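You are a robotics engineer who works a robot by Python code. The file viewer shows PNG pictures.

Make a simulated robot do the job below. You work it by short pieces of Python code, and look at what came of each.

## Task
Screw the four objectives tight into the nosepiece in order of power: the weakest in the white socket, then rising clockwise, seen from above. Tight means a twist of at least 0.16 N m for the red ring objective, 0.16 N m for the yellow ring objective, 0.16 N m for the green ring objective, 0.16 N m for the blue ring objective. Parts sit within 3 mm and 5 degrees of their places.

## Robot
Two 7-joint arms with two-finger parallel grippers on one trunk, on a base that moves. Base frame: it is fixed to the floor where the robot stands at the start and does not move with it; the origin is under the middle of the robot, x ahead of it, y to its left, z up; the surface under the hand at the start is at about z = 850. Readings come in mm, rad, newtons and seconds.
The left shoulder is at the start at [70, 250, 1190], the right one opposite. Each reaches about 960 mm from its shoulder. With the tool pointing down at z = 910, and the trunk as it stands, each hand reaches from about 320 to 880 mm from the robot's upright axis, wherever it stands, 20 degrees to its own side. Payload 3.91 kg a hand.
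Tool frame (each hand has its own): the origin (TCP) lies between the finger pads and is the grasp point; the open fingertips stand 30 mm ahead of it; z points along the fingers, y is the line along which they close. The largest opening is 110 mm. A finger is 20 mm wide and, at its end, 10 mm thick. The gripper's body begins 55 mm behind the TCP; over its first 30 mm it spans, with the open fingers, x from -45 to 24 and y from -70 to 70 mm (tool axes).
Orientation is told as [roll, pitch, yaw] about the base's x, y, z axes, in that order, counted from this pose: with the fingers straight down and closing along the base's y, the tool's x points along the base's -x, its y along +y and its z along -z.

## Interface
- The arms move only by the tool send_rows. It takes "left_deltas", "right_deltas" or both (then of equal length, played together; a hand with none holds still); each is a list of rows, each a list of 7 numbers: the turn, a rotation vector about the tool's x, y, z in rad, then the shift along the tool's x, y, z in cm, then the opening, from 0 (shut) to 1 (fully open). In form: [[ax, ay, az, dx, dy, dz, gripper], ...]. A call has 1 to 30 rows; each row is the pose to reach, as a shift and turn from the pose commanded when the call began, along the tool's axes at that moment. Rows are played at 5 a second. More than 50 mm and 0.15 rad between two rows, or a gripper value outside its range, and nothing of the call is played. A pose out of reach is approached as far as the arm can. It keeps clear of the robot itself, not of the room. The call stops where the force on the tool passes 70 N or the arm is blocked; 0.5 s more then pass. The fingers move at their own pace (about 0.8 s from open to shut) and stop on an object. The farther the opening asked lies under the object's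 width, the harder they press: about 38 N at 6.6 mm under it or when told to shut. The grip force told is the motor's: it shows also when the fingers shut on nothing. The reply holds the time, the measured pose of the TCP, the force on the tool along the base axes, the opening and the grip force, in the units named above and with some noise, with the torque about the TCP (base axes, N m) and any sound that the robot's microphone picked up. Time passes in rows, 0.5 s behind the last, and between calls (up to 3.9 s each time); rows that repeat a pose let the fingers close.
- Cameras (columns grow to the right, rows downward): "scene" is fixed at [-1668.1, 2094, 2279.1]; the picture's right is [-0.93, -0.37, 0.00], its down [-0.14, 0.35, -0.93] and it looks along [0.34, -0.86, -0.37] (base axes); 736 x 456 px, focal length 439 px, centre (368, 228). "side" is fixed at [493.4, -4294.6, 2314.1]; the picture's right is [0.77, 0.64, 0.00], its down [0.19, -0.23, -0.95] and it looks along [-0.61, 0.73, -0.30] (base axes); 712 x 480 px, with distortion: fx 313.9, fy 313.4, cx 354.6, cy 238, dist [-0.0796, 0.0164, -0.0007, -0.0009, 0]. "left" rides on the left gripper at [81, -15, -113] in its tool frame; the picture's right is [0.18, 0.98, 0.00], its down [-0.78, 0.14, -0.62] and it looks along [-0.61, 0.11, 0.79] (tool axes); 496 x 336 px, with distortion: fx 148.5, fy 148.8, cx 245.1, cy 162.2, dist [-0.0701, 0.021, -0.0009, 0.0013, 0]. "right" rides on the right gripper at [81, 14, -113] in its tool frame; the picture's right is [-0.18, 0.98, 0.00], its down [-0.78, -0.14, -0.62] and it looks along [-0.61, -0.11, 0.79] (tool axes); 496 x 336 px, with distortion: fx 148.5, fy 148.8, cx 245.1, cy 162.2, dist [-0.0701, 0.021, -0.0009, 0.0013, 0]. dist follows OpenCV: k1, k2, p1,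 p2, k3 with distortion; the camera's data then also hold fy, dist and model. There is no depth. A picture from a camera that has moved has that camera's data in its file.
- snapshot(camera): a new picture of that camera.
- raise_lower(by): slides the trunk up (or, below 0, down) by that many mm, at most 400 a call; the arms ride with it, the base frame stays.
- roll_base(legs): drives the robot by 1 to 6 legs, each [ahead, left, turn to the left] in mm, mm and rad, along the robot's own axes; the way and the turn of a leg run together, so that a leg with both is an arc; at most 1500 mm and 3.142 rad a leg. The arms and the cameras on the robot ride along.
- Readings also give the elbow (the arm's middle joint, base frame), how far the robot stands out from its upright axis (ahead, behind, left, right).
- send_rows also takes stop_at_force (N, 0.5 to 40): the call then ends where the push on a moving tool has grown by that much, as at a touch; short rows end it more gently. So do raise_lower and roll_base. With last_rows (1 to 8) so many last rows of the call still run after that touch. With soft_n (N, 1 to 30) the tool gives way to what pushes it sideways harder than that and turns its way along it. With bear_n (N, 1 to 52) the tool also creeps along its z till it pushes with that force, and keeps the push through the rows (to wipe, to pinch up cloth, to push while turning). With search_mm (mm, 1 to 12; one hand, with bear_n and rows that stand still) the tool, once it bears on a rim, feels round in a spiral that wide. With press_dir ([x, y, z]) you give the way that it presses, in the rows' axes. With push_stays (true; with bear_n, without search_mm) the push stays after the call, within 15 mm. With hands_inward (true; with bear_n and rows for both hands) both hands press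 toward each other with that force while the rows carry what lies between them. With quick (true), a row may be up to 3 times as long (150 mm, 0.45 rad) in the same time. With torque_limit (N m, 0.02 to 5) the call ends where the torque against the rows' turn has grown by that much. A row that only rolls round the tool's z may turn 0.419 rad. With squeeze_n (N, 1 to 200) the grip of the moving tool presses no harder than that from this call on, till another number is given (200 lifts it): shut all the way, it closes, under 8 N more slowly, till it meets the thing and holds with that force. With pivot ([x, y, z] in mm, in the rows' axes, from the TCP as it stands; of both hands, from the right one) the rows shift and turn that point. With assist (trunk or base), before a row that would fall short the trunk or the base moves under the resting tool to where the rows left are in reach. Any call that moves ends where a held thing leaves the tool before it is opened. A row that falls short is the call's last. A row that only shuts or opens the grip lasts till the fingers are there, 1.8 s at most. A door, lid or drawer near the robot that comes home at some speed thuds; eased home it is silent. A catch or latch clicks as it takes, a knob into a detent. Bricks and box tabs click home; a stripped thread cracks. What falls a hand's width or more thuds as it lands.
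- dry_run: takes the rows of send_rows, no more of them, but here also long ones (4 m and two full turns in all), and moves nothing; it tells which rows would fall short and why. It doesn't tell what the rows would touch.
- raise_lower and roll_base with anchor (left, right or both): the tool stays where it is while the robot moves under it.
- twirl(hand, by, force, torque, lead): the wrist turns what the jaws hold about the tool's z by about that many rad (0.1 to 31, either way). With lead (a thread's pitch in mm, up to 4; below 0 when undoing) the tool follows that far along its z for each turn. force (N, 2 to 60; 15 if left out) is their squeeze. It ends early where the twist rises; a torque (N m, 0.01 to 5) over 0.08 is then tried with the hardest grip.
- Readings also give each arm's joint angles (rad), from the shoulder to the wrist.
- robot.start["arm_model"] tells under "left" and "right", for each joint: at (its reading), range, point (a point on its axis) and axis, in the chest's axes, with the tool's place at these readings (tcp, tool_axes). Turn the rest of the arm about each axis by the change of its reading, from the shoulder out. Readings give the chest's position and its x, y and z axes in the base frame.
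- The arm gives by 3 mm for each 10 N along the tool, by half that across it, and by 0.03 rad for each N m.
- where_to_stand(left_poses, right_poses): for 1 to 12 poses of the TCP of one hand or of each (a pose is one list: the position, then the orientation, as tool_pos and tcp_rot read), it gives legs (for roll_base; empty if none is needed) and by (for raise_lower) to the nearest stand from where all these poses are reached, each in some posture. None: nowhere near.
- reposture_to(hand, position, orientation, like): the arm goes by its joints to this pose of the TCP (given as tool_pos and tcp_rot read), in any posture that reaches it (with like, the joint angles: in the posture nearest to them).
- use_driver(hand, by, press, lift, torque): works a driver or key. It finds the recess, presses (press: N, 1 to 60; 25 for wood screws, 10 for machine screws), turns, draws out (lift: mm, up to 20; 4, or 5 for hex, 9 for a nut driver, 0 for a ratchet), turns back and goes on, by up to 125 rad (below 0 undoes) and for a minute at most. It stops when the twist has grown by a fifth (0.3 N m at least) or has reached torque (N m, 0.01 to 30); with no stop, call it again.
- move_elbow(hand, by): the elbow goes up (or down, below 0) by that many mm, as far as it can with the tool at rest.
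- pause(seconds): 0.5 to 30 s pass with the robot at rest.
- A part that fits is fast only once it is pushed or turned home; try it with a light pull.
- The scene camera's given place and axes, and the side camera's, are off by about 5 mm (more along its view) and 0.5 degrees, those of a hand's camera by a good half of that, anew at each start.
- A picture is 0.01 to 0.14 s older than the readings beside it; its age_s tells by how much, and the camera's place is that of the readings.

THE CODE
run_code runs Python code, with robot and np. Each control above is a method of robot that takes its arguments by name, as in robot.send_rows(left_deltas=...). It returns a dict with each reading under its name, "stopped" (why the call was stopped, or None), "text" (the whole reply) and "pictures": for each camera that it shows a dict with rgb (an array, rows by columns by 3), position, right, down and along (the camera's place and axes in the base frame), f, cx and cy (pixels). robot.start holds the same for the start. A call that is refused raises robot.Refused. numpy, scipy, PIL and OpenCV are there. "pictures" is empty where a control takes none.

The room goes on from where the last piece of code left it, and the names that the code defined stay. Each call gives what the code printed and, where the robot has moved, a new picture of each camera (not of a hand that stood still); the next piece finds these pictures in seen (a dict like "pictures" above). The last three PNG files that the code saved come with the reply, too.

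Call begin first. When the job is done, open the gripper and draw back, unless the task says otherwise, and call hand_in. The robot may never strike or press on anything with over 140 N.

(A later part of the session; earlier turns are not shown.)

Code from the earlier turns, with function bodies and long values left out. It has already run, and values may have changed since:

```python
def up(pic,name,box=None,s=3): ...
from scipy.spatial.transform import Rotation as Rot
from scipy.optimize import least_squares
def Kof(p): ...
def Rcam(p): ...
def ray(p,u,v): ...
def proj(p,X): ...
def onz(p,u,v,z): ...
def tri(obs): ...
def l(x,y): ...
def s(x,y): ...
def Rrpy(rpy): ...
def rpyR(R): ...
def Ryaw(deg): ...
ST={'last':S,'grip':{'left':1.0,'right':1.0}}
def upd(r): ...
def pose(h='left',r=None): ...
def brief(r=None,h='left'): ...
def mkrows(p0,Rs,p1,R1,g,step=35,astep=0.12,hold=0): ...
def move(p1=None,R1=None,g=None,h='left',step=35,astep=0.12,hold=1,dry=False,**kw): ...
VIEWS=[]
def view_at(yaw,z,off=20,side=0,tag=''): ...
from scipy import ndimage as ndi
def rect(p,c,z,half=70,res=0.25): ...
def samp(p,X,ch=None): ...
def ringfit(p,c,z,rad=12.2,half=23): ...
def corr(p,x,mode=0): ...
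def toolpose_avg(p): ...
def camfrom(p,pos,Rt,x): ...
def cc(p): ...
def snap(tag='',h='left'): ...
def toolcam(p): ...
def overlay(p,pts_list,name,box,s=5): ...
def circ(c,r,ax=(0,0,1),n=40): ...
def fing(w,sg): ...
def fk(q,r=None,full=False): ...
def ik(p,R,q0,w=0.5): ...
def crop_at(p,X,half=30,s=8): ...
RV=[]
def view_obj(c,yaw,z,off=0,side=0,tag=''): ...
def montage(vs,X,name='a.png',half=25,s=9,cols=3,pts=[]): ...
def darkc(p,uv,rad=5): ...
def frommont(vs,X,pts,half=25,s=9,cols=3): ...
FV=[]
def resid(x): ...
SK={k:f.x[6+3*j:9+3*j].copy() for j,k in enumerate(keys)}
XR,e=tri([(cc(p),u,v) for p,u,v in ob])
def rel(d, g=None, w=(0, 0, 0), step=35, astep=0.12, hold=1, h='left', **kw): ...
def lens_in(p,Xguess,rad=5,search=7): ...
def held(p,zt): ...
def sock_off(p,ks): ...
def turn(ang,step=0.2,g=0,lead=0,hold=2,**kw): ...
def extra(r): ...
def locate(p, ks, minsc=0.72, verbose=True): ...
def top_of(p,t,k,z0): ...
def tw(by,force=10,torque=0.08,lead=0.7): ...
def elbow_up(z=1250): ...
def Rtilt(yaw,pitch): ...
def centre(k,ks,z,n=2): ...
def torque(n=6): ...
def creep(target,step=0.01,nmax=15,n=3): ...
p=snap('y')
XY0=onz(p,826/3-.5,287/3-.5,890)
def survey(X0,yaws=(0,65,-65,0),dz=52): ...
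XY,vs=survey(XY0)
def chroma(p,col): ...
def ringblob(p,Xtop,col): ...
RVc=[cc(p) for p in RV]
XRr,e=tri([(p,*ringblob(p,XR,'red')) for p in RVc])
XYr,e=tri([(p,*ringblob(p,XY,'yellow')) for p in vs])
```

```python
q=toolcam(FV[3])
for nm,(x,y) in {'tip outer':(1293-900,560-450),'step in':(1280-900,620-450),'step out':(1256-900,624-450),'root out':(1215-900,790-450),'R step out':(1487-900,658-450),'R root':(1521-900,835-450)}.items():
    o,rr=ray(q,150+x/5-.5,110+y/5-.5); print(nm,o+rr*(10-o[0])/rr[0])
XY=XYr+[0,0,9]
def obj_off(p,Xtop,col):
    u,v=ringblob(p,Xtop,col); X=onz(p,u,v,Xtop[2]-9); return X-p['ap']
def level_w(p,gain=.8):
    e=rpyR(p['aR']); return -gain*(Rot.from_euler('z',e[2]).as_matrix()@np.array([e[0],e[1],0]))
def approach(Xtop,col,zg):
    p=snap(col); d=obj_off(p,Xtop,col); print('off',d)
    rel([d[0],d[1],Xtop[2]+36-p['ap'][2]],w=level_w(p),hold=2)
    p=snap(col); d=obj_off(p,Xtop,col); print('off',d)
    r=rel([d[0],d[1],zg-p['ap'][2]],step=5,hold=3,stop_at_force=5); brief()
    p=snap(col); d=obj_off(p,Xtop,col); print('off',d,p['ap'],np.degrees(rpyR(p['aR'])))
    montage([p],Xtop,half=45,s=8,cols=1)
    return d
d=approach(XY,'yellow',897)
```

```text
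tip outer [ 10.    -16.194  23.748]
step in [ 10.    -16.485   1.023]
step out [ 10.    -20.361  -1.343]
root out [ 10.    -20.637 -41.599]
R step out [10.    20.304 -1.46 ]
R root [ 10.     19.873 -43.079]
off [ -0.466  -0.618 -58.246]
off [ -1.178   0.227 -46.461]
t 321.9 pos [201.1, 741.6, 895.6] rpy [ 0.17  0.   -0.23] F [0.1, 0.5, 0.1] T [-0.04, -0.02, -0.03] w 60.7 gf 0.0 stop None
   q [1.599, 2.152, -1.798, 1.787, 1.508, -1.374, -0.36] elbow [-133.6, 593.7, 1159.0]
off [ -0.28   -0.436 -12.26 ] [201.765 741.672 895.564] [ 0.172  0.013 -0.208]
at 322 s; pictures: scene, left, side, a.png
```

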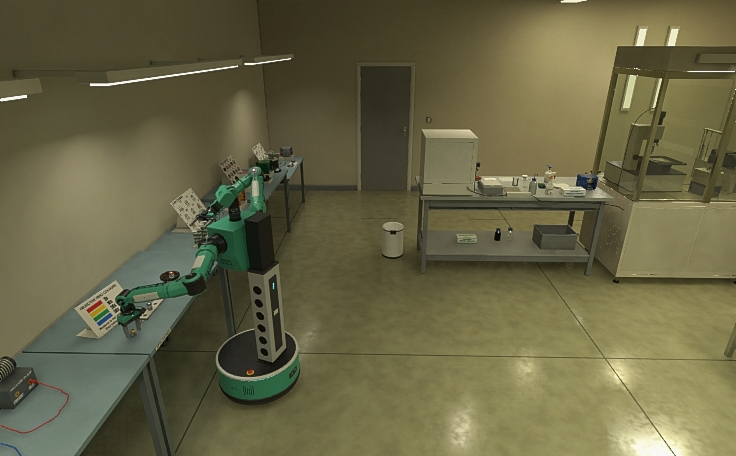

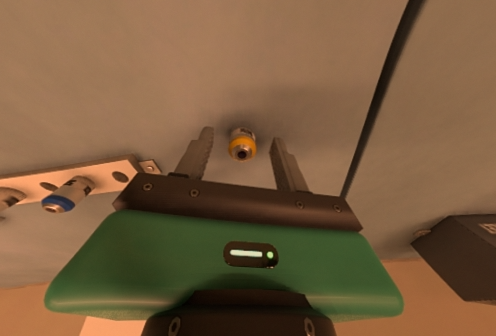

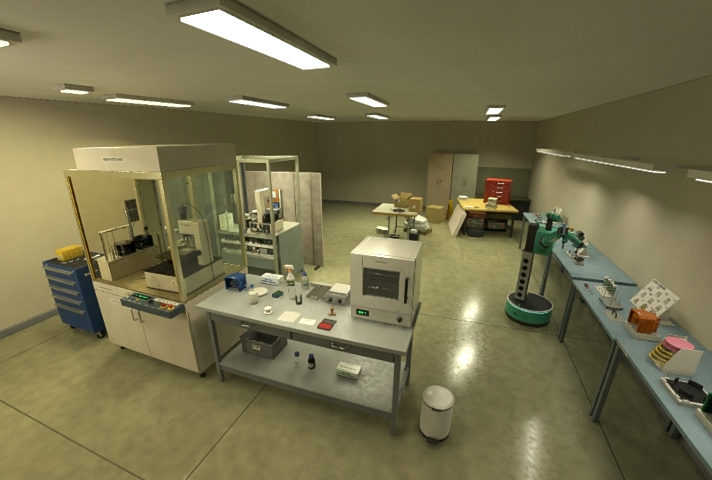

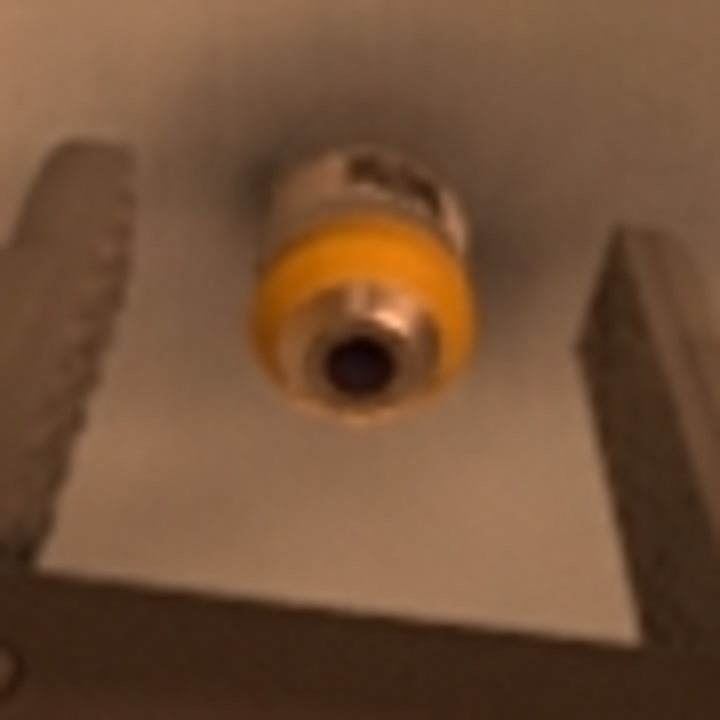

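```python
def grip_lift(d,Xtop,col,slow=20):
    rel([d[0],d[1],0],g=0.33,hold=3)
    rel([0,0,0],g=0,hold=8,squeeze_n=6); brief()
    rel([0,0,0],g=0,hold=4,squeeze_n=30); brief()
    p1=snap(col); zg=p1['ap'][2]; print('zg',zg,'off',obj_off(p1,Xtop,col))
    r=rel([0,0,slow],step=3,stop_at_force=8); brief()
    if r['stopped']: return zg
    rel([0,0,90]); brief()
    p=snap(col); print('off',obj_off(p,p['ap']+[0,0,Xtop[2]-zg],col))
    montage([toolcam(p1),toolcam(p)],[0,0,15],half=35,s=8,cols=2)
    return zg
ZG=grip_lift(d,XY,'yellow')
```

```text
t 326.3 pos [200.7, 742.2, 895.5] rpy [-0.11  0.23 -0.23] F [0.4, -1.6, 2.0] T [-0.02, -0.02, 0.03] w 26.6 gf 7.0 stop None
   q [1.597, 2.15, -1.796, 1.784, 1.513, -1.377, -0.361] elbow [-134.8, 595.3, 1158.9]
t 327.4 pos [200.7, 741.9, 895.5] rpy [ 0.17 -0.23 -0.11] F [-1.0, 0.7, 1.1] T [0.04, 0.02, 0.01] w 25.8 gf 28.1 stop None
   q [1.599, 2.154, -1.796, 1.789, 1.51, -1.372, -0.361] elbow [-136.3, 597.0, 1158.2]
zg 895.6431982868946 off [ -0.611   0.264 -12.339]
t 329.2 pos [200.5, 741.8, 918.3] rpy [ 0.06 -0.23 -0.11] F [1.1, 0.2, -1.7] T [-0.02, -0.02, -0.01] w 25.8 gf 28.7 stop None
   q [1.585, 2.162, -1.737, 1.799, 1.529, -1.415, -0.363] elbow [-138.0, 593.5, 1163.9]
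t 330.4 pos [199.8, 740.0, 1006.5] rpy [ 0.06 -0.23 -0.11] F [0.3, -0.2, -1.8] T [0.0, 0.0, -0.01] w 25.8 gf 28.1 stop None
   q [1.553, 2.175, -1.482, 1.817, 1.599, -1.635, -0.36] elbow [-138.5, 589.9, 1174.2]
off [ -0.121   0.092 -12.339]
at 330 s; pictures: scene, left, side, a.png
```

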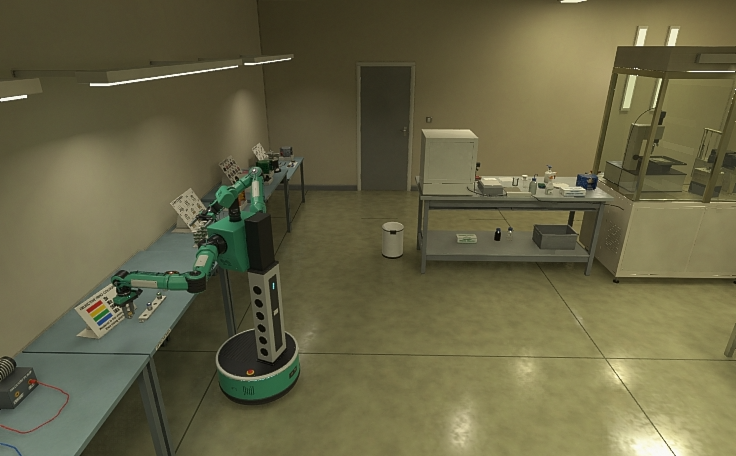

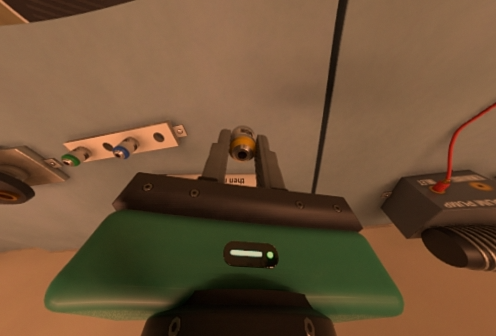

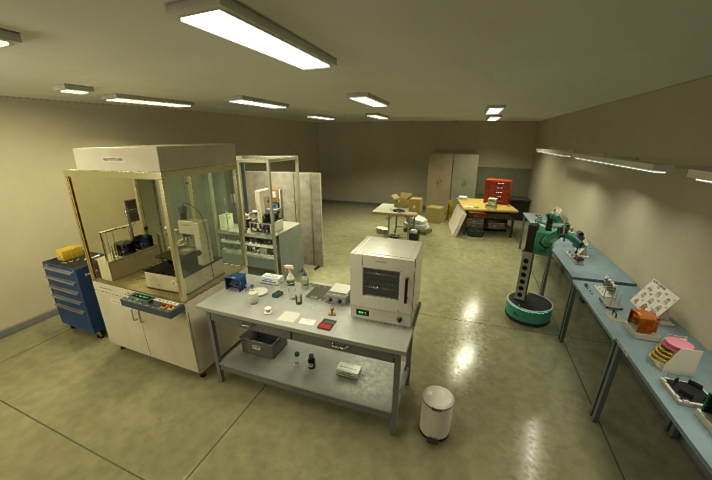

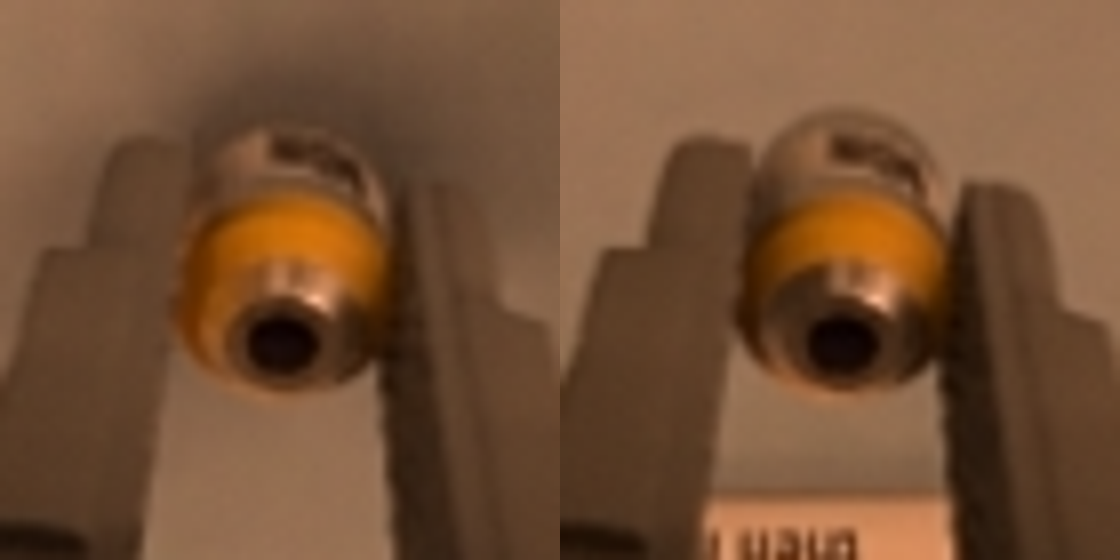

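```python
move([290,540,1050],Ryaw(0)); move([400,340,1060],Ryaw(0)); brief()
move([SK['C'][0],SK['C'][1],1040],Ryaw(70)); elbow_up()
move([SK['C'][0],SK['C'][1],1000],Ryaw(70),hold=2)
centre('C','AB',990,1); centre('C','AB',974,3)
p=snap('C'); t=locate(p,'AB'); print(SK['C'],np.degrees(rpyR(p['aR'])),obj_off(p,p['ap']+[0,0,XY[2]-ZG],'yellow'))
montage([p],SK['C'],half=70,s=7,cols=1)
```

```text
t 334.5 pos [401.6, 343.1, 1059.3] rpy [-0.11 -0.17  0.4 ] F [0.6, 0.0, -1.0] T [0.01, 0.01, 0.01] w 25.8 gf 27.4 stop None
   q [1.501, 1.333, -1.237, 2.311, 1.735, -1.773, 0.997] elbow [182.2, 632.9, 1172.2]
   rings ['A', 'B'] tool [ 452.663  271.757 1000.941] corr [ 0.465  0.32  -0.19 ]
t 341.7 pos [452.6, 271.6, 990.4] rpy [ 0.11  0.   69.84] F [0.1, 0.7, -1.4] T [-0.01, -0.01, -0.01] w 25.8 gf 28.2 stop None
   q [1.854, 1.075, -1.876, 2.22, 1.642, -1.449, 2.339] elbow [270.3, 595.0, 1225.4]
   rings ['A', 'B'] tool [452.709 271.405 989.318] corr [-0.022  0.318 -0.975]
   rings ['A', 'B'] tool [451.338 270.847 973.141] corr [ 0.159 -0.4   -0.648]
   rings ['A', 'B'] tool [452.517 271.218 974.203] corr [ 0.723  0.736 -1.196]
t 344.4 pos [452.2, 270.8, 975.4] rpy [ 0.23 -0.06 69.79] F [0.3, -0.3, -0.9] T [0.03, -0.01, 0.02] w 25.8 gf 28.3 stop None
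   q [1.822, 1.072, -1.887, 2.218, 1.611, -1.426, 2.342] elbow [271.9, 592.0, 1223.2]
   rings ['A', 'B'] tool [452.517 271.22  974.196] corr [ 0.724  0.738 -1.203]
[452.275 270.93  922.024] [ 0.211  0.04  69.791] [ -0.318  -2.313 -12.339]
at 344 s; pictures: scene, left, side, a.png
```

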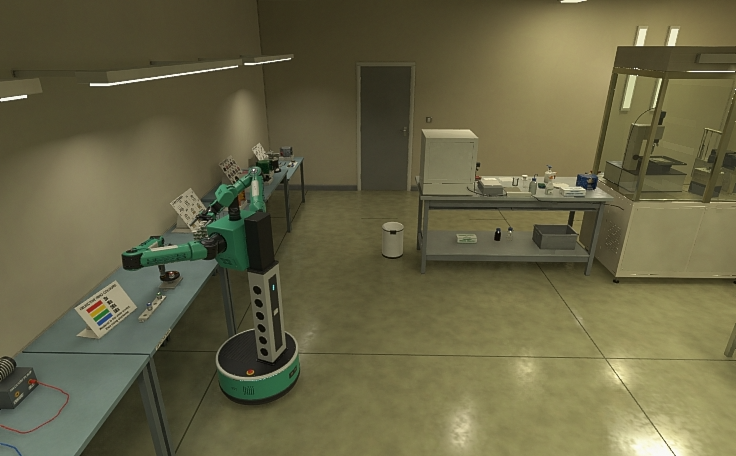

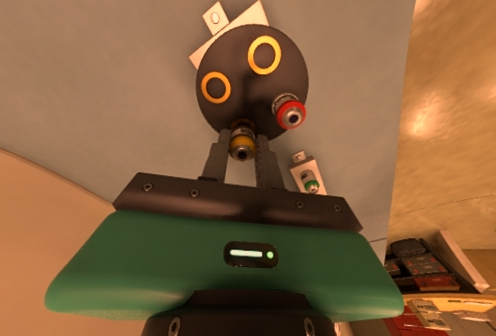

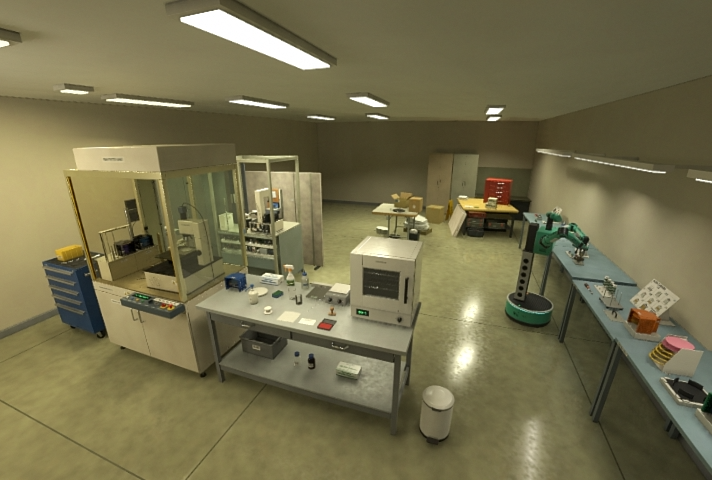

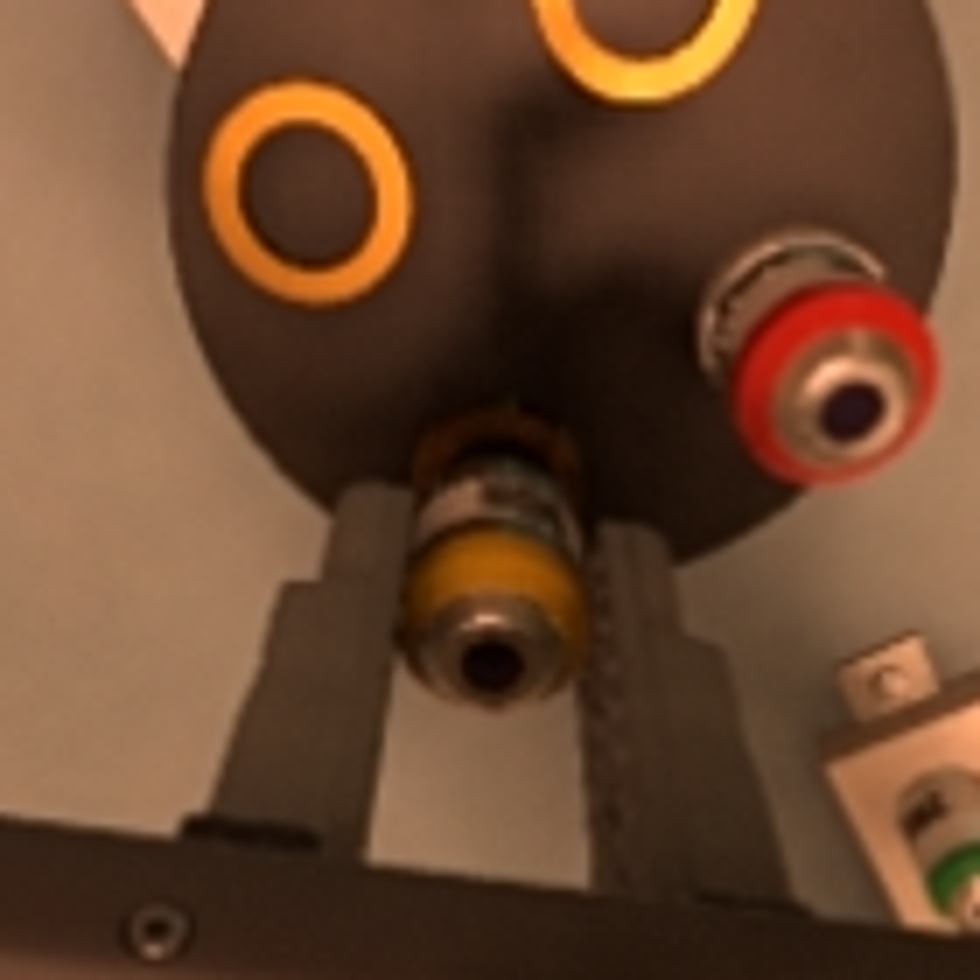

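```python
pk=[v for v in VIEWS if v['tag']=='yellow'][-1]
h0=held(pk,ZG-XY[2]);h1=held(p,ZG-XY[2]);print(h0,h1)
def insert(k,ks,zt,depth=13):
    r=rel([0,0,-depth],step=0.6,hold=0,stop_at_force=3); brief()
    r=upd(robot.pause(seconds=1)); extra(r)
    p=snap(k); t=locate(p,ks); print(held(p,zt))
    montage([p],SK[k],half=70,s=7,cols=1)
if np.linalg.norm(h0-h1)<0.6: insert('C','AB',ZG-XY[2])
```

```text
[-0.747 -0.438  3.339] [-0.931 -0.356  3.339]
STOPPED stopped in row 12 (left hand): the force on the tool changed by as much as was asked; the commanded pose now lies on the row's line, as far along as the tool got
t 347.4 pos [452.5, 270.4, 968.0] rpy [ 0.4   0.11 69.73] F [0.0, 0.5, -1.3] T [0.03, 0.01, 0.01] w 25.8 gf 28.1 stop stopped in row 12 (left hand): the force on the tool changed by as much as was asked; the commanded pose now lies on the row's line, as far along as the tool got
   q [1.808, 1.07, -1.89, 2.217, 1.6, -1.415, 2.344] elbow [274.3, 593.2, 1216.9]
   | left_mean force: [-1.27, -0.73, -0.78]
   rings ['A', 'B'] tool [452.361 270.264 967.036] corr [ 0.155  0.69  -0.366]
[-1.707 -0.332  3.339]
at 348 s; pictures: scene, left, side, a.png
```

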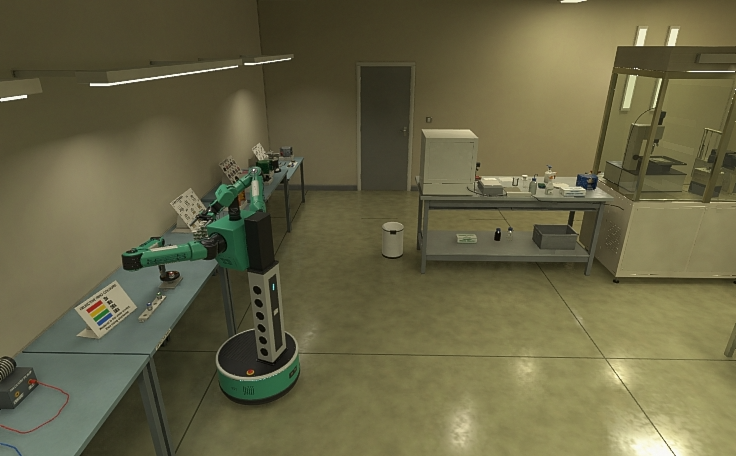

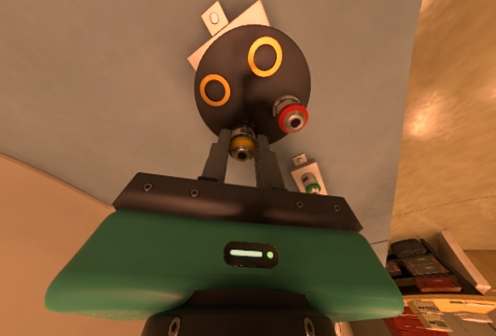

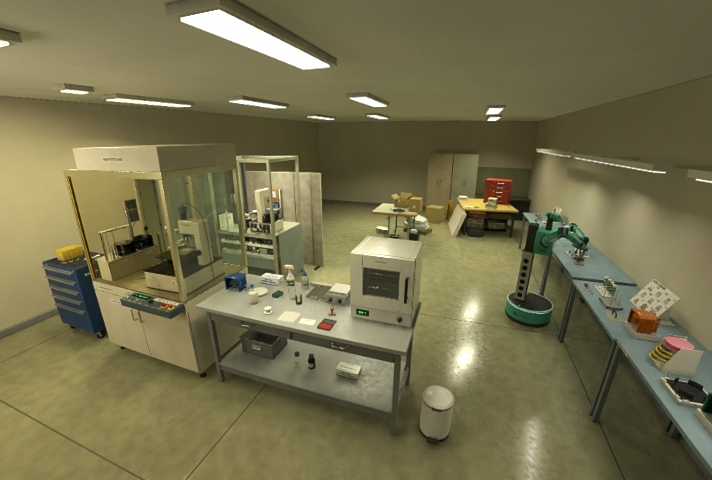

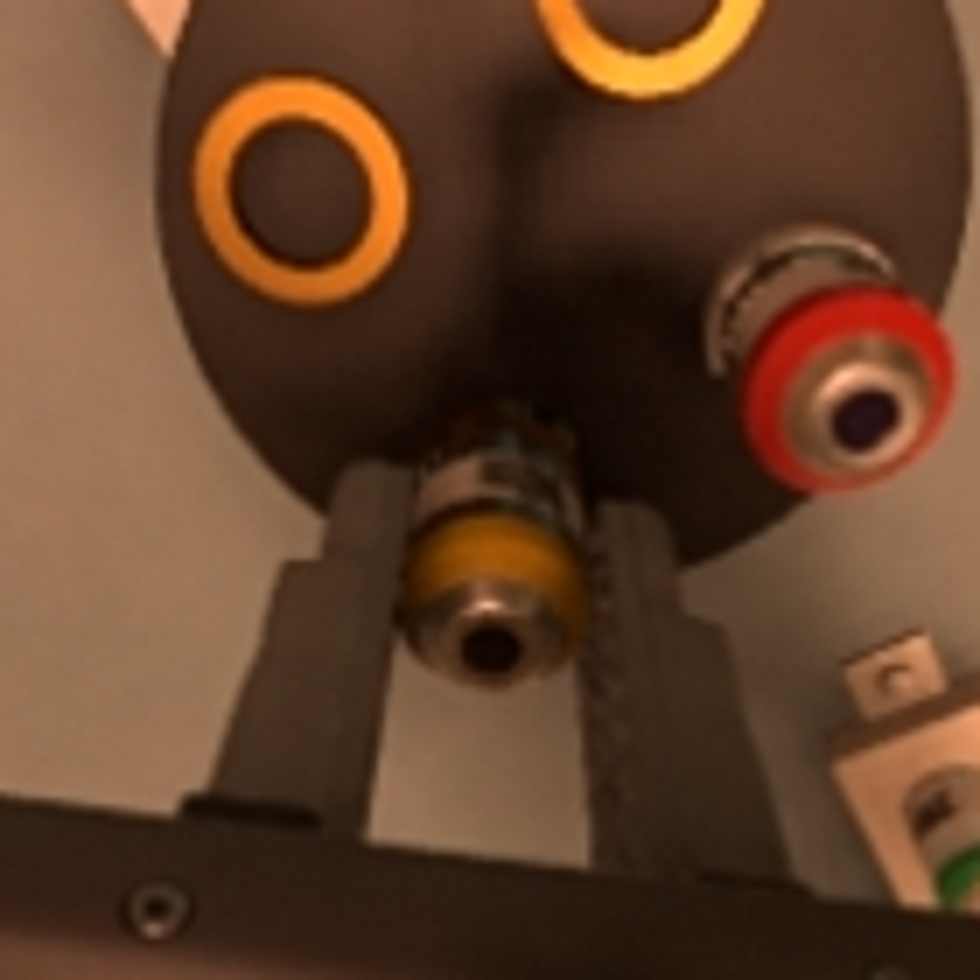

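```python
r=rel([0,0,0],hold=8,bear_n=3); brief(); extra(r)
p=snap('C'); t=locate(p,'AB'); print(held(p,ZG-XY[2]))
print(torque(3))
```

```text
t 350.4 pos [450.0, 268.6, 967.0] rpy [ 0.11  0.06 69.67] F [-3.7, -2.6, 1.4] T [-0.04, 0.0, 0.0] w 25.8 gf 28.1 stop None
   q [1.805, 1.07, -1.89, 2.22, 1.59, -1.412, 2.347] elbow [272.7, 591.0, 1215.9]
   | left_mean force: [-2.18, -2.69, 1.43]
   | left joints allow a turn about the tool's z of: [5.236, -0.524]
   rings ['A', 'B'] tool [451.698 269.534 966.132] corr [ 1.073  0.907 -0.644]
[-0.257 -0.367  3.339]
(array([-0.04,  0.03,  0.01]), array([-2.367, -3.08 ,  1.433]))
at 352 s; pictures: scene, side
```

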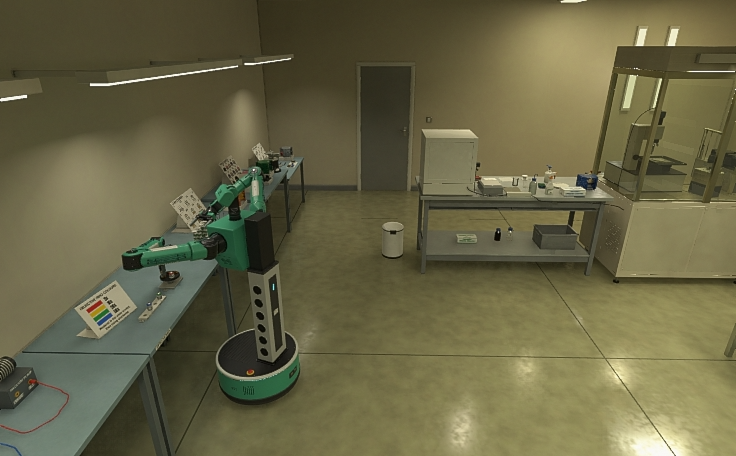

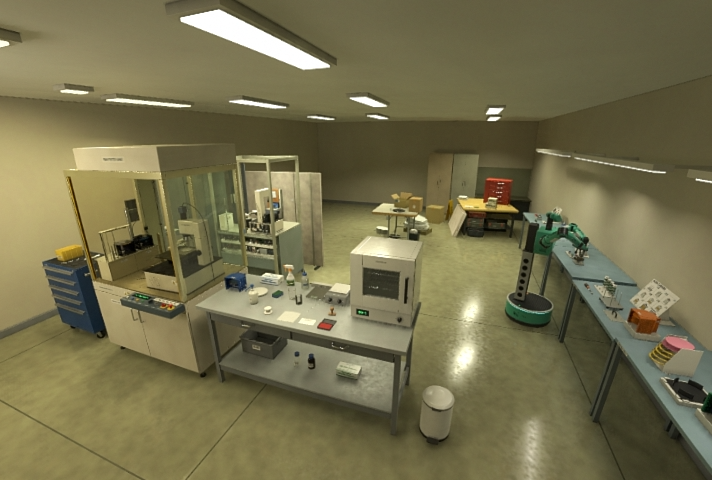

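```python
r=rel([-0.4,-0.5,0],hold=3); brief(); extra(r)
r=rel([0,0,2.0],step=.5,hold=3,stop_at_force=6); brief(); extra(r)
p=snap('C'); t=locate(p,'AB'); print(held(p,ZG-XY[2]))
montage([p],SK['C'],half=70,s=7,cols=1)
```

```text
t 352.7 pos [449.9, 268.6, 967.0] rpy [ 0.06  0.   69.61] F [1.1, -2.8, 2.1] T [-0.04, 0.05, -0.01] w 25.8 gf 27.9 stop None
   q [1.805, 1.072, -1.89, 2.224, 1.59, -1.412, 2.349] elbow [272.7, 591.0, 1215.9]
   | left_mean force: [-1.12, -2.44, 1.53]
   | left joints allow a turn about the tool's z of: [5.236, -0.524]
t 354.3 pos [449.9, 268.6, 967.0] rpy [ 0.06  0.   69.61] F [1.2, -3.6, -1.2] T [-0.05, -0.02, -0.01] w 25.8 gf 27.9 stop None
   q [1.805, 1.072, -1.89, 2.224, 1.588, -1.412, 2.349] elbow [272.7, 591.0, 1215.9]
   | left_mean force: [1.1, -2.55, -0.43]
   | left joints allow a turn about the tool's z of: [5.236, -0.524]
   rings ['A', 'B'] tool [451.662 269.515 966.158] corr [ 1.058  0.874 -0.588]
[-0.267 -0.379  3.339]
at 354 s; pictures: scene, side, a.png
```

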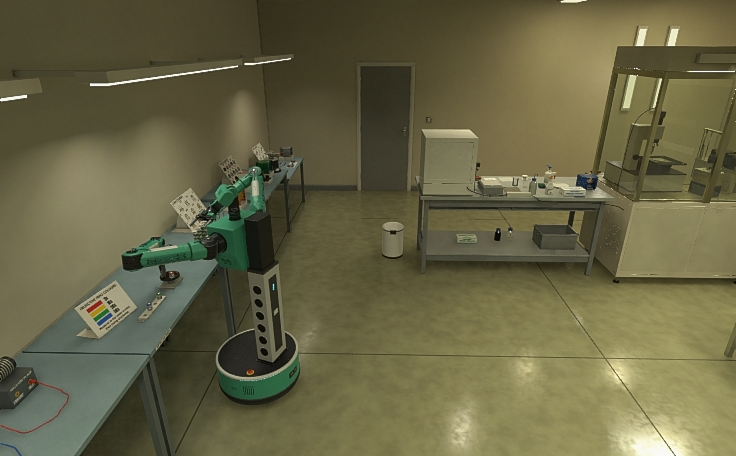

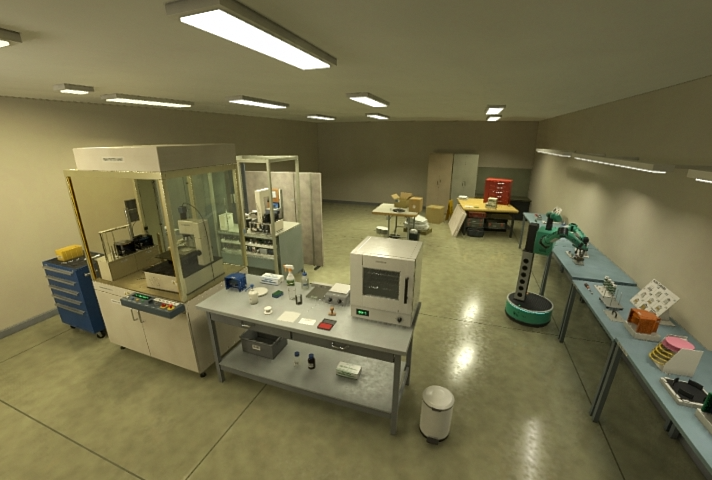

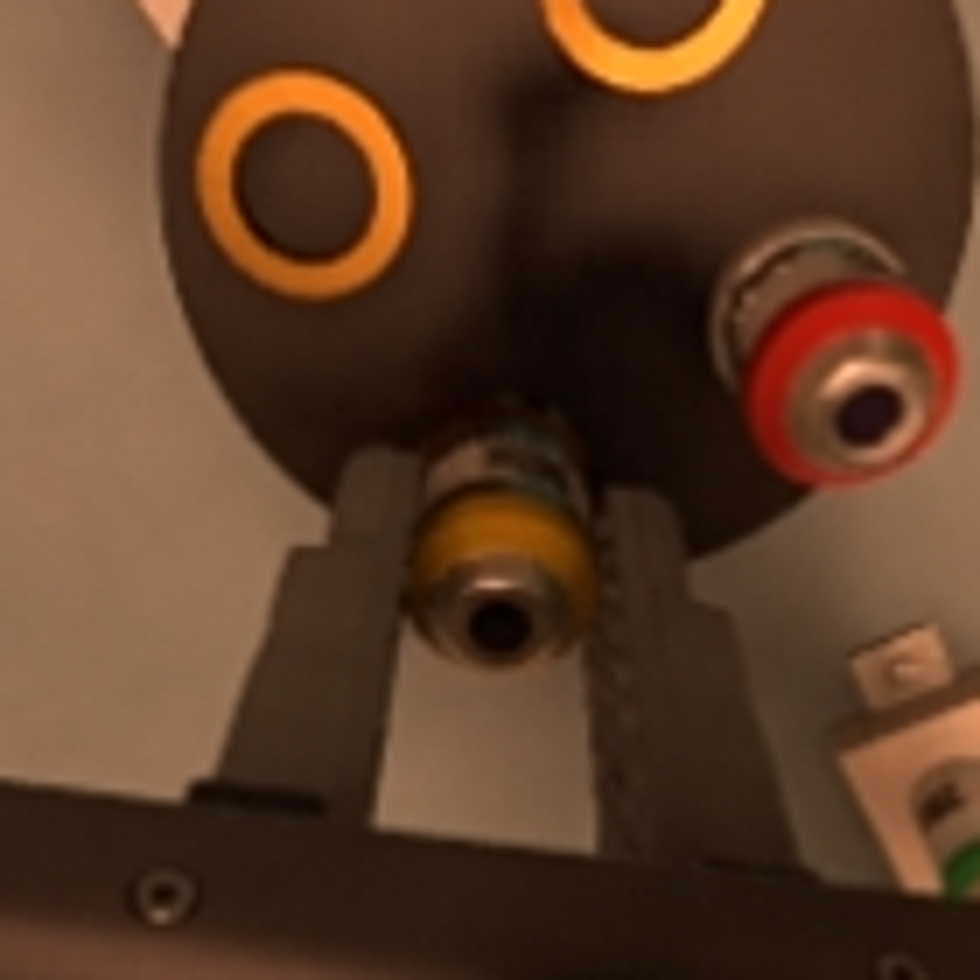

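```python
r=rel([0,0,2.5],step=.5,hold=3,stop_at_force=5); brief(); extra(r)
p=snap('C'); t=locate(p,'AB'); print(held(p,ZG-XY[2]))
```

```text
STOPPED stopped in row 4 (left hand): the force on the tool changed by as much as was asked; the commanded pose now lies on the row's line, as far along as the tool got
t 355.7 pos [449.9, 268.6, 967.0] rpy [ 0.06  0.11 69.61] F [2.0, -3.5, -0.2] T [-0.05, -0.01, 0.01] w 25.8 gf 28.2 stop stopped in row 4 (left hand): the force on the tool changed by as much as was asked; the commanded pose now lies on the row's line, as far along as the tool got
   q [1.803, 1.072, -1.888, 2.224, 1.588, -1.414, 2.349] elbow [272.7, 591.0, 1215.9]
   | left joints allow a turn about the tool's z of: [5.236, -0.524]
   | stopped in row 4 (left hand): the force on the tool changed by as much as was asked; the commanded pose now lies on the row's line, as far along as the tool got
   rings ['A', 'B'] tool [451.691 269.57  966.093] corr [ 1.109  0.939 -0.656]
[-0.293 -0.379  3.339]
at 356 s; pictures: scene, side
```

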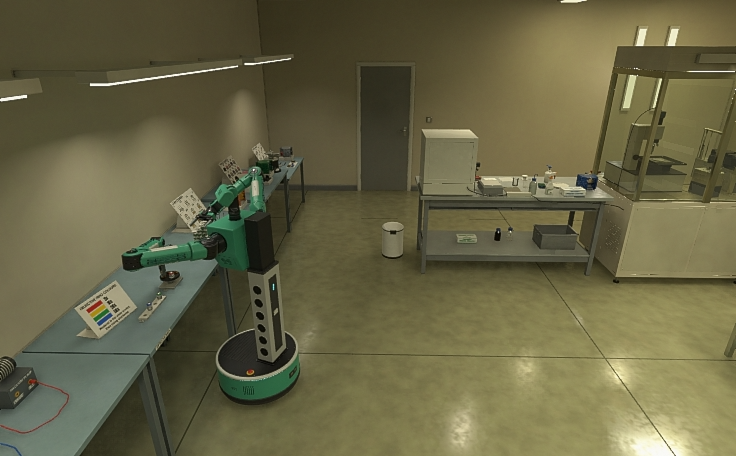

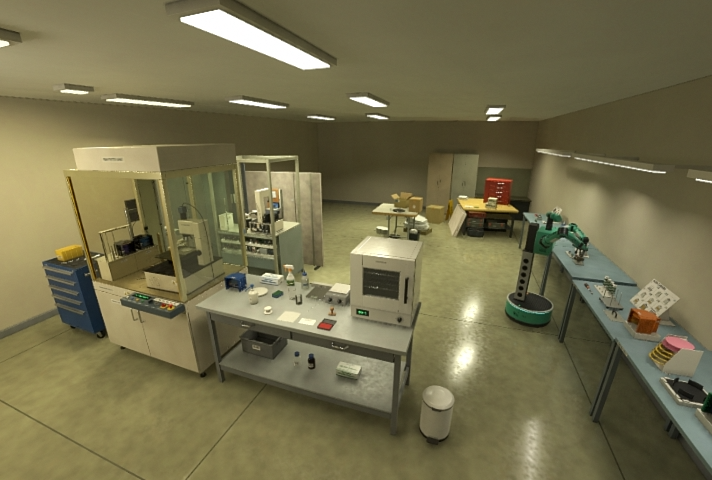

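```python
def first_turn(k,t,n=4,ang=1.1):
    pv=pose()[1].T@np.r_[(SK[k]-t)[:2],0]; pv=[float(pv[0]),0.,0.]; print('pivot',pv)
    for i in range(n):
        r=turn(ang,bear_n=2,torque_limit=0.12,pivot=pv,hold=3); brief(); print('   ',r['left_mean force'])
        if r['stopped']: extra(r); break
    return r
r=first_turn('C',t)
p=snap('C'); t=locate(p,'AB'); print(held(p,ZG-XY[2]))
```

```text
pivot [-1.4779569107567705, 0.0, 0.0]
t 357.7 pos [448.7, 271.0, 966.4] rpy [0.   0.11 6.93] F [-1.9, -3.0, 3.5] T [0.0, -0.05, 0.04] w 25.8 gf 28.0 stop None
   q [1.756, 1.082, -1.834, 2.224, 1.578, -1.438, 1.25] elbow [273.8, 595.3, 1206.7]
    [-2.12, -2.83, 0.59]
t 359.8 pos [450.2, 272.3, 966.6] rpy [  0.     0.11 -56.21] F [-3.0, -1.6, 2.0] T [0.02, -0.03, 0.02] w 25.8 gf 28.1 stop None
   q [1.71, 1.091, -1.782, 2.222, 1.569, -1.463, 0.145] elbow [270.1, 598.4, 1197.5]
    [-2.41, -2.06, 1.11]
t 361.8 pos [452.3, 272.6, 966.6] rpy [   0.      0.06 -119.46] F [0.5, -1.7, 1.8] T [0.0, -0.05, -0.04] w 25.8 gf 28.1 stop None
   q [1.67, 1.093, -1.733, 2.218, 1.559, -1.482, -0.962] elbow [271.2, 594.9, 1189.4]
    [-1.93, -2.27, 0.65]
t 363.9 pos [452.9, 272.2, 966.4] rpy [  0.11   0.11 177.62] F [0.6, -2.4, 0.1] T [0.02, -0.05, 0.01] w 25.8 gf 28.1 stop None
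   q [1.632, 1.091, -1.689, 2.217, 1.552, -1.499, -2.058] elbow [273.6, 593.6, 1184.7]
    [0.65, -2.26, 1.79]
   rings ['A', 'B'] tool [454.093 271.091 966.247] corr [ 0.67  -0.052 -0.291]
[-0.167 -0.419  3.339]
at 364 s; pictures: scene, left, side
```

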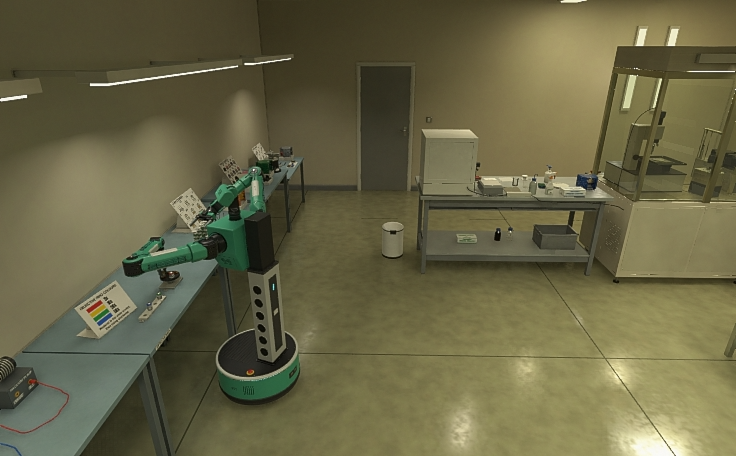

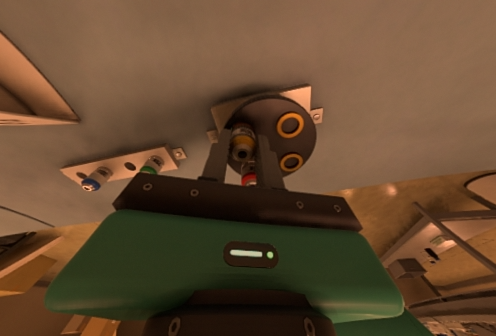

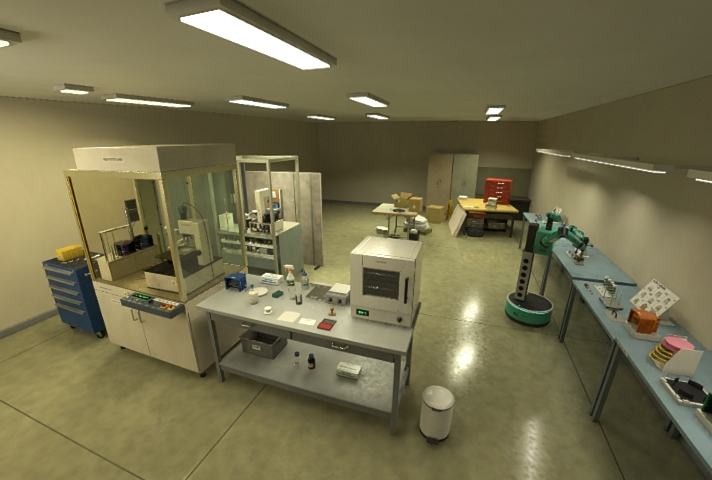

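```python
rel([0,0,0],g=0.34,hold=5); brief()
centre('C','AB',965.5,3)
def rundown(k,ks,ztop,lots=(9.42,9.42,9.42)):
    tot=0
    for by in lots:
        elbow_up()
        r=tw(by,force=9); tot+=r['fingers rolled']
        p=snap(k); t=locate(p,ks) if ks else p['ap']; print('total',tot,'top',top_of(p,t,k,ztop))
        if r['stopped'] or r['fingers rolled']<by-.2: break
    montage([p],SK[k],half=70,s=7,cols=1)
p=snap('C'); t=locate(p,'AB');print('top',top_of(p,t,'C',961))
rundown('C','AB',960)
```

```text
t 365.5 pos [452.6, 271.0, 966.0] rpy [  0.11   0.   177.62] F [0.0, 0.3, -0.6] T [0.0, 0.03, 0.01] w 37.9 gf 0.1 stop None
   q [1.63, 1.093, -1.691, 2.217, 1.55, -1.497, -2.059] elbow [273.6, 593.6, 1184.7]
   rings ['B'] tool [453.767 271.954 965.335] corr [ 0.281  0.907 -0.476]
   rings ['B'] tool [452.779 271.332 966.185] corr [-0.099  0.94  -0.327]
   rings ['B'] tool [452.107 270.244 964.678] corr [ 0.189  0.155 -0.136]
t 368.5 pos [452.7, 271.5, 966.3] rpy [ -0.34  -0.34 177.5 ] F [0.5, 0.2, 0.6] T [0.0, -0.01, -0.04] w 37.9 gf 0.0 stop None
   q [1.63, 1.087, -1.691, 2.217, 1.552, -1.506, -2.054] elbow [271.8, 597.0, 1184.3]
   rings ['B'] tool [453.161 271.558 965.446] corr [ 0.619  0.301 -0.371]
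top (np.float64(960.333791824193), np.float64(0.457609906492105))
t 404.1 pos [451.9, 271.2, 964.9] rpy [ -0.17   0.52 178.02] F [0.2, 0.1, -0.5] T [0.0, -0.02, -0.01] w 41.4 gf 0.0 stop None
   q [1.255, 1.072, -1.241, 2.225, 1.47, -1.698, -2.056] elbow [268.0, 590.5, 1109.9]
   | left_mean force: [0.0, 0.04, 0.14]
   | fingers rolled: 9.425
   | strokes: 4
   rings ['B'] tool [452.838 270.904 964.447] corr [ 0.749 -0.104 -0.258]
total 9.425 top (np.float64(959.2124495968753), np.float64(0.21303830991647008))
t 440.6 pos [451.1, 271.7, 964.6] rpy [  0.11   0.34 177.85] F [0.1, -0.2, -0.6] T [-0.01, 0.0, 0.02] w 41.4 gf 0.1 stop None
   q [1.23, 1.073, -1.227, 2.225, 1.459, -1.695, -2.063] elbow [269.0, 591.3, 1111.1]
   | left_mean force: [-0.29, 0.3, 0.16]
   | fingers rolled: 9.425
   | strokes: 4
   rings ['B'] tool [451.817 270.932 963.981] corr [ 0.031  0.115 -0.058]
total 18.85 top (np.float64(958.0989867909678), np.float64(0.2547635996195794))
t 462.5 pos [451.0, 271.0, 965.4] rpy [  0.06  -0.57 -38.5 ] F [-0.5, -0.4, 0.6] T [-0.01, -0.04, 0.0] w 41.4 gf 0.1 stop the twist at the wrist rose to the torque asked for
   q [1.676, 1.093, -1.738, 2.227, 1.555, -1.473, 0.457] elbow [269.0, 594.8, 1187.0]
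   | left_mean force: [-0.3, -0.28, 0.23]
   | fingers rolled: 1.449
   | strokes: 3
   | stopped: the twist at the wrist rose to the torque asked for
   rings ['A'] tool [452.641 271.022 964.851] corr [0.751 0.194 0.046]
total 20.299000000000003 top (np.float64(958.4488714898739), np.float64(0.028784394293777448))
at 463 s; pictures: scene, left, side, a.png
```

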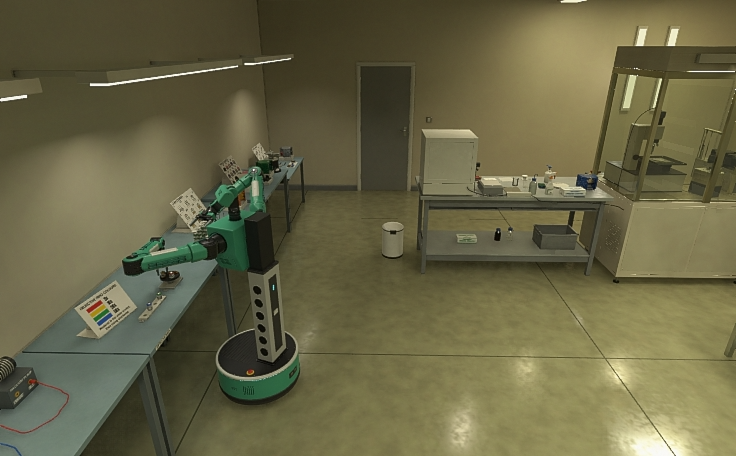

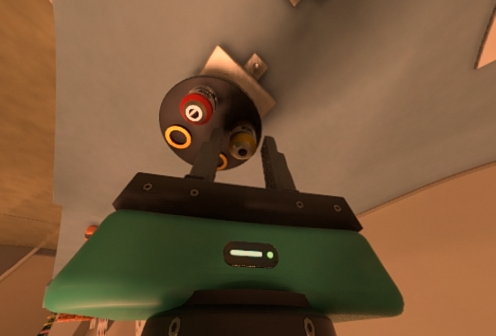

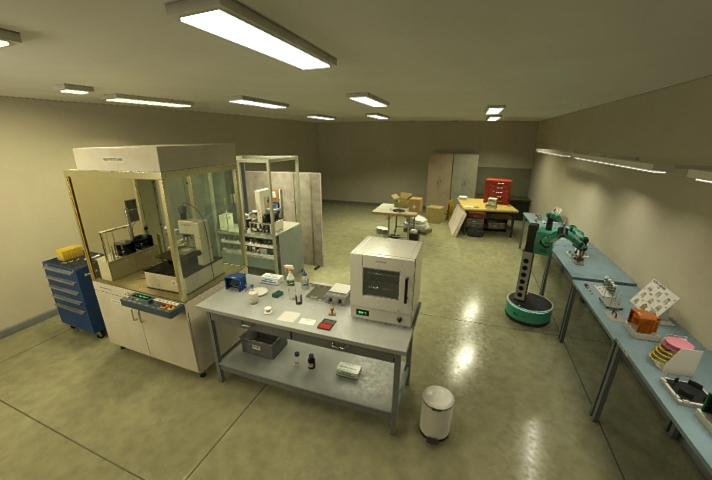

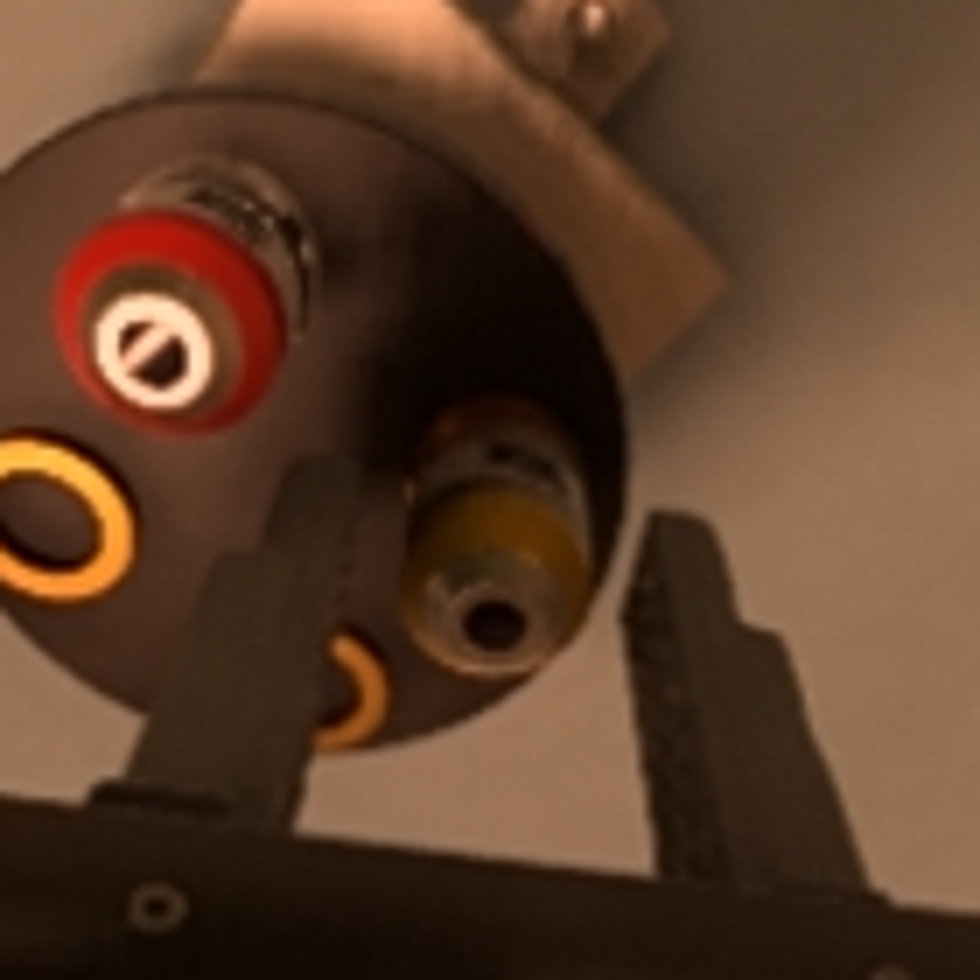

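```python
def tighten(target=0.23):
    rel([0,0,0],g=0,hold=7,squeeze_n=8)
    rel([0,0,0],g=0,hold=4,squeeze_n=38); brief()
    print('before',torque(4))
    T=creep(target,step=0.01,nmax=2,n=4)
    for i in range(12):
        if T[2]>=target: break
        T=creep(target,step=float(np.clip((target+.01-T[2])/0.7,0.015,0.06)),nmax=1,n=5)
    print('final',torque(8))
centre('C','AB',961,2)
tighten()
```

```text
rings ['A'] tool [452.636 271.025 964.848] corr [0.747 0.197 0.042]
   rings ['A'] tool [452.054 270.589 960.384] corr [ 0.529  0.812 -0.46 ]
t 464.5 pos [450.2, 269.5, 961.8] rpy [  0.29  -0.06 -38.45] F [0.2, -0.2, -0.9] T [0.04, 0.05, 0.02] w 41.4 gf 0.1 stop None
   q [1.669, 1.087, -1.744, 2.225, 1.546, -1.475, 0.463] elbow [270.8, 595.5, 1186.9]
t 468.4 pos [452.3, 271.2, 961.6] rpy [  0.06   0.06 -38.62] F [-0.5, 0.1, -0.4] T [0.01, -0.04, -0.02] w 26.0 gf 37.2 stop None
   q [1.669, 1.087, -1.742, 2.222, 1.552, -1.477, 0.457] elbow [270.8, 595.5, 1186.9]
before (array([ 0.013, -0.05 , -0.005]), array([-0.347,  0.1  , -0.   ]))
0.010 yaw -38.67 T [ 0.02  -0.042  0.192] F [2.387 0.943 0.045] [] None
0.020 yaw -39.19 T [ 0.032 -0.02   0.218] F [ 2.645  0.862 -0.102] [] None
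0.031 yaw -40.79 T [-0.007  0.015  0.247] F [ 3.914 -1.296 -0.176] [] None
final (array([-0.041,  0.001,  0.209]), array([ 3.973, -1.336, -0.008]))
at 483 s; pictures: scene, left, side
```

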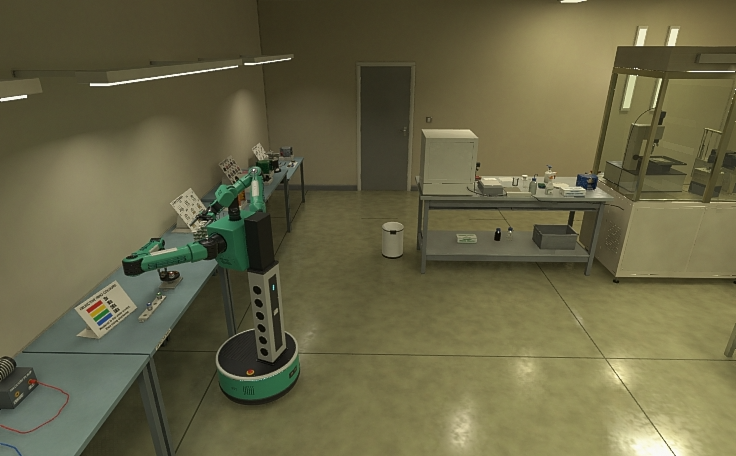

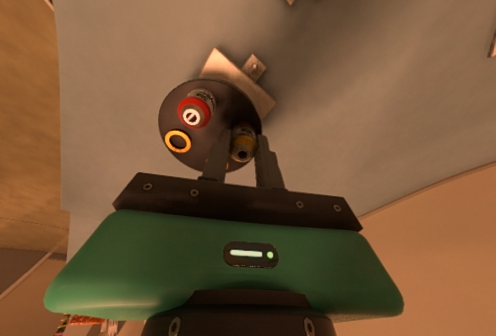

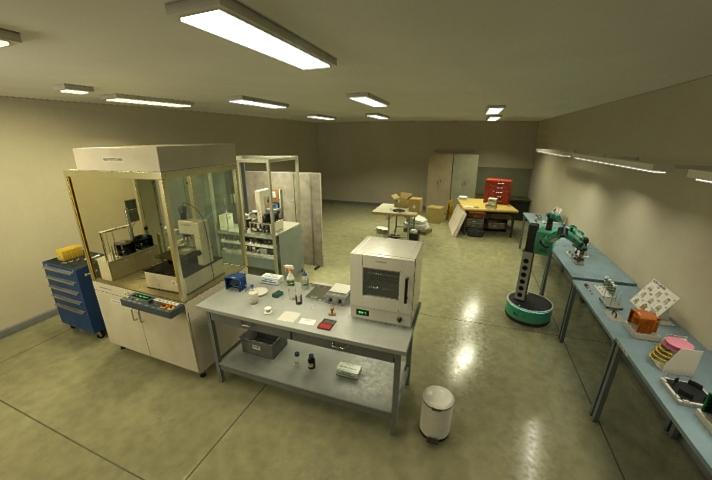

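```python
T=creep(0.23,step=0.025,nmax=1,n=10)
rel([0,0,0],g=0.35,hold=5); brief(); extra(ST['last'])
rel([0,0,70],step=15)
move([400,370,1030],Ryaw(0),g=0.5); elbow_up(1220)
move([355,410,1000],Ryaw(0),hold=3); brief()
p=snap('g'); up(p,'a.png',None,3)
```

```text
0.025 yaw -42.28 T [ 0.023 -0.01   0.268] F [ 2.783  0.785 -0.054] [] None
t 489.7 pos [451.2, 270.8, 961.2] rpy [  0.11   0.06 -42.86] F [0.7, -1.1, -0.4] T [-0.01, 0.01, 0.0] w 39.0 gf 0.1 stop None
   q [1.665, 1.091, -1.737, 2.224, 1.553, -1.477, 0.384] elbow [271.0, 598.2, 1187.2]
   | left_mean force: [0.5, 0.0, -0.08]
   | left joints allow a turn about the tool's z of: [3.316, -2.618]
t 495.8 pos [355.9, 410.0, 997.3] rpy [-0.06  0.23 -0.23] F [-0.5, 0.3, 0.6] T [0.04, -0.05, 0.0] w 54.9 gf 0.1 stop None
   q [2.225, 1.62, -2.14, 2.375, 1.611, -1.651, 0.759] elbow [72.0, 652.6, 1160.2]
at 496 s; pictures: scene, left, side, a.png
```

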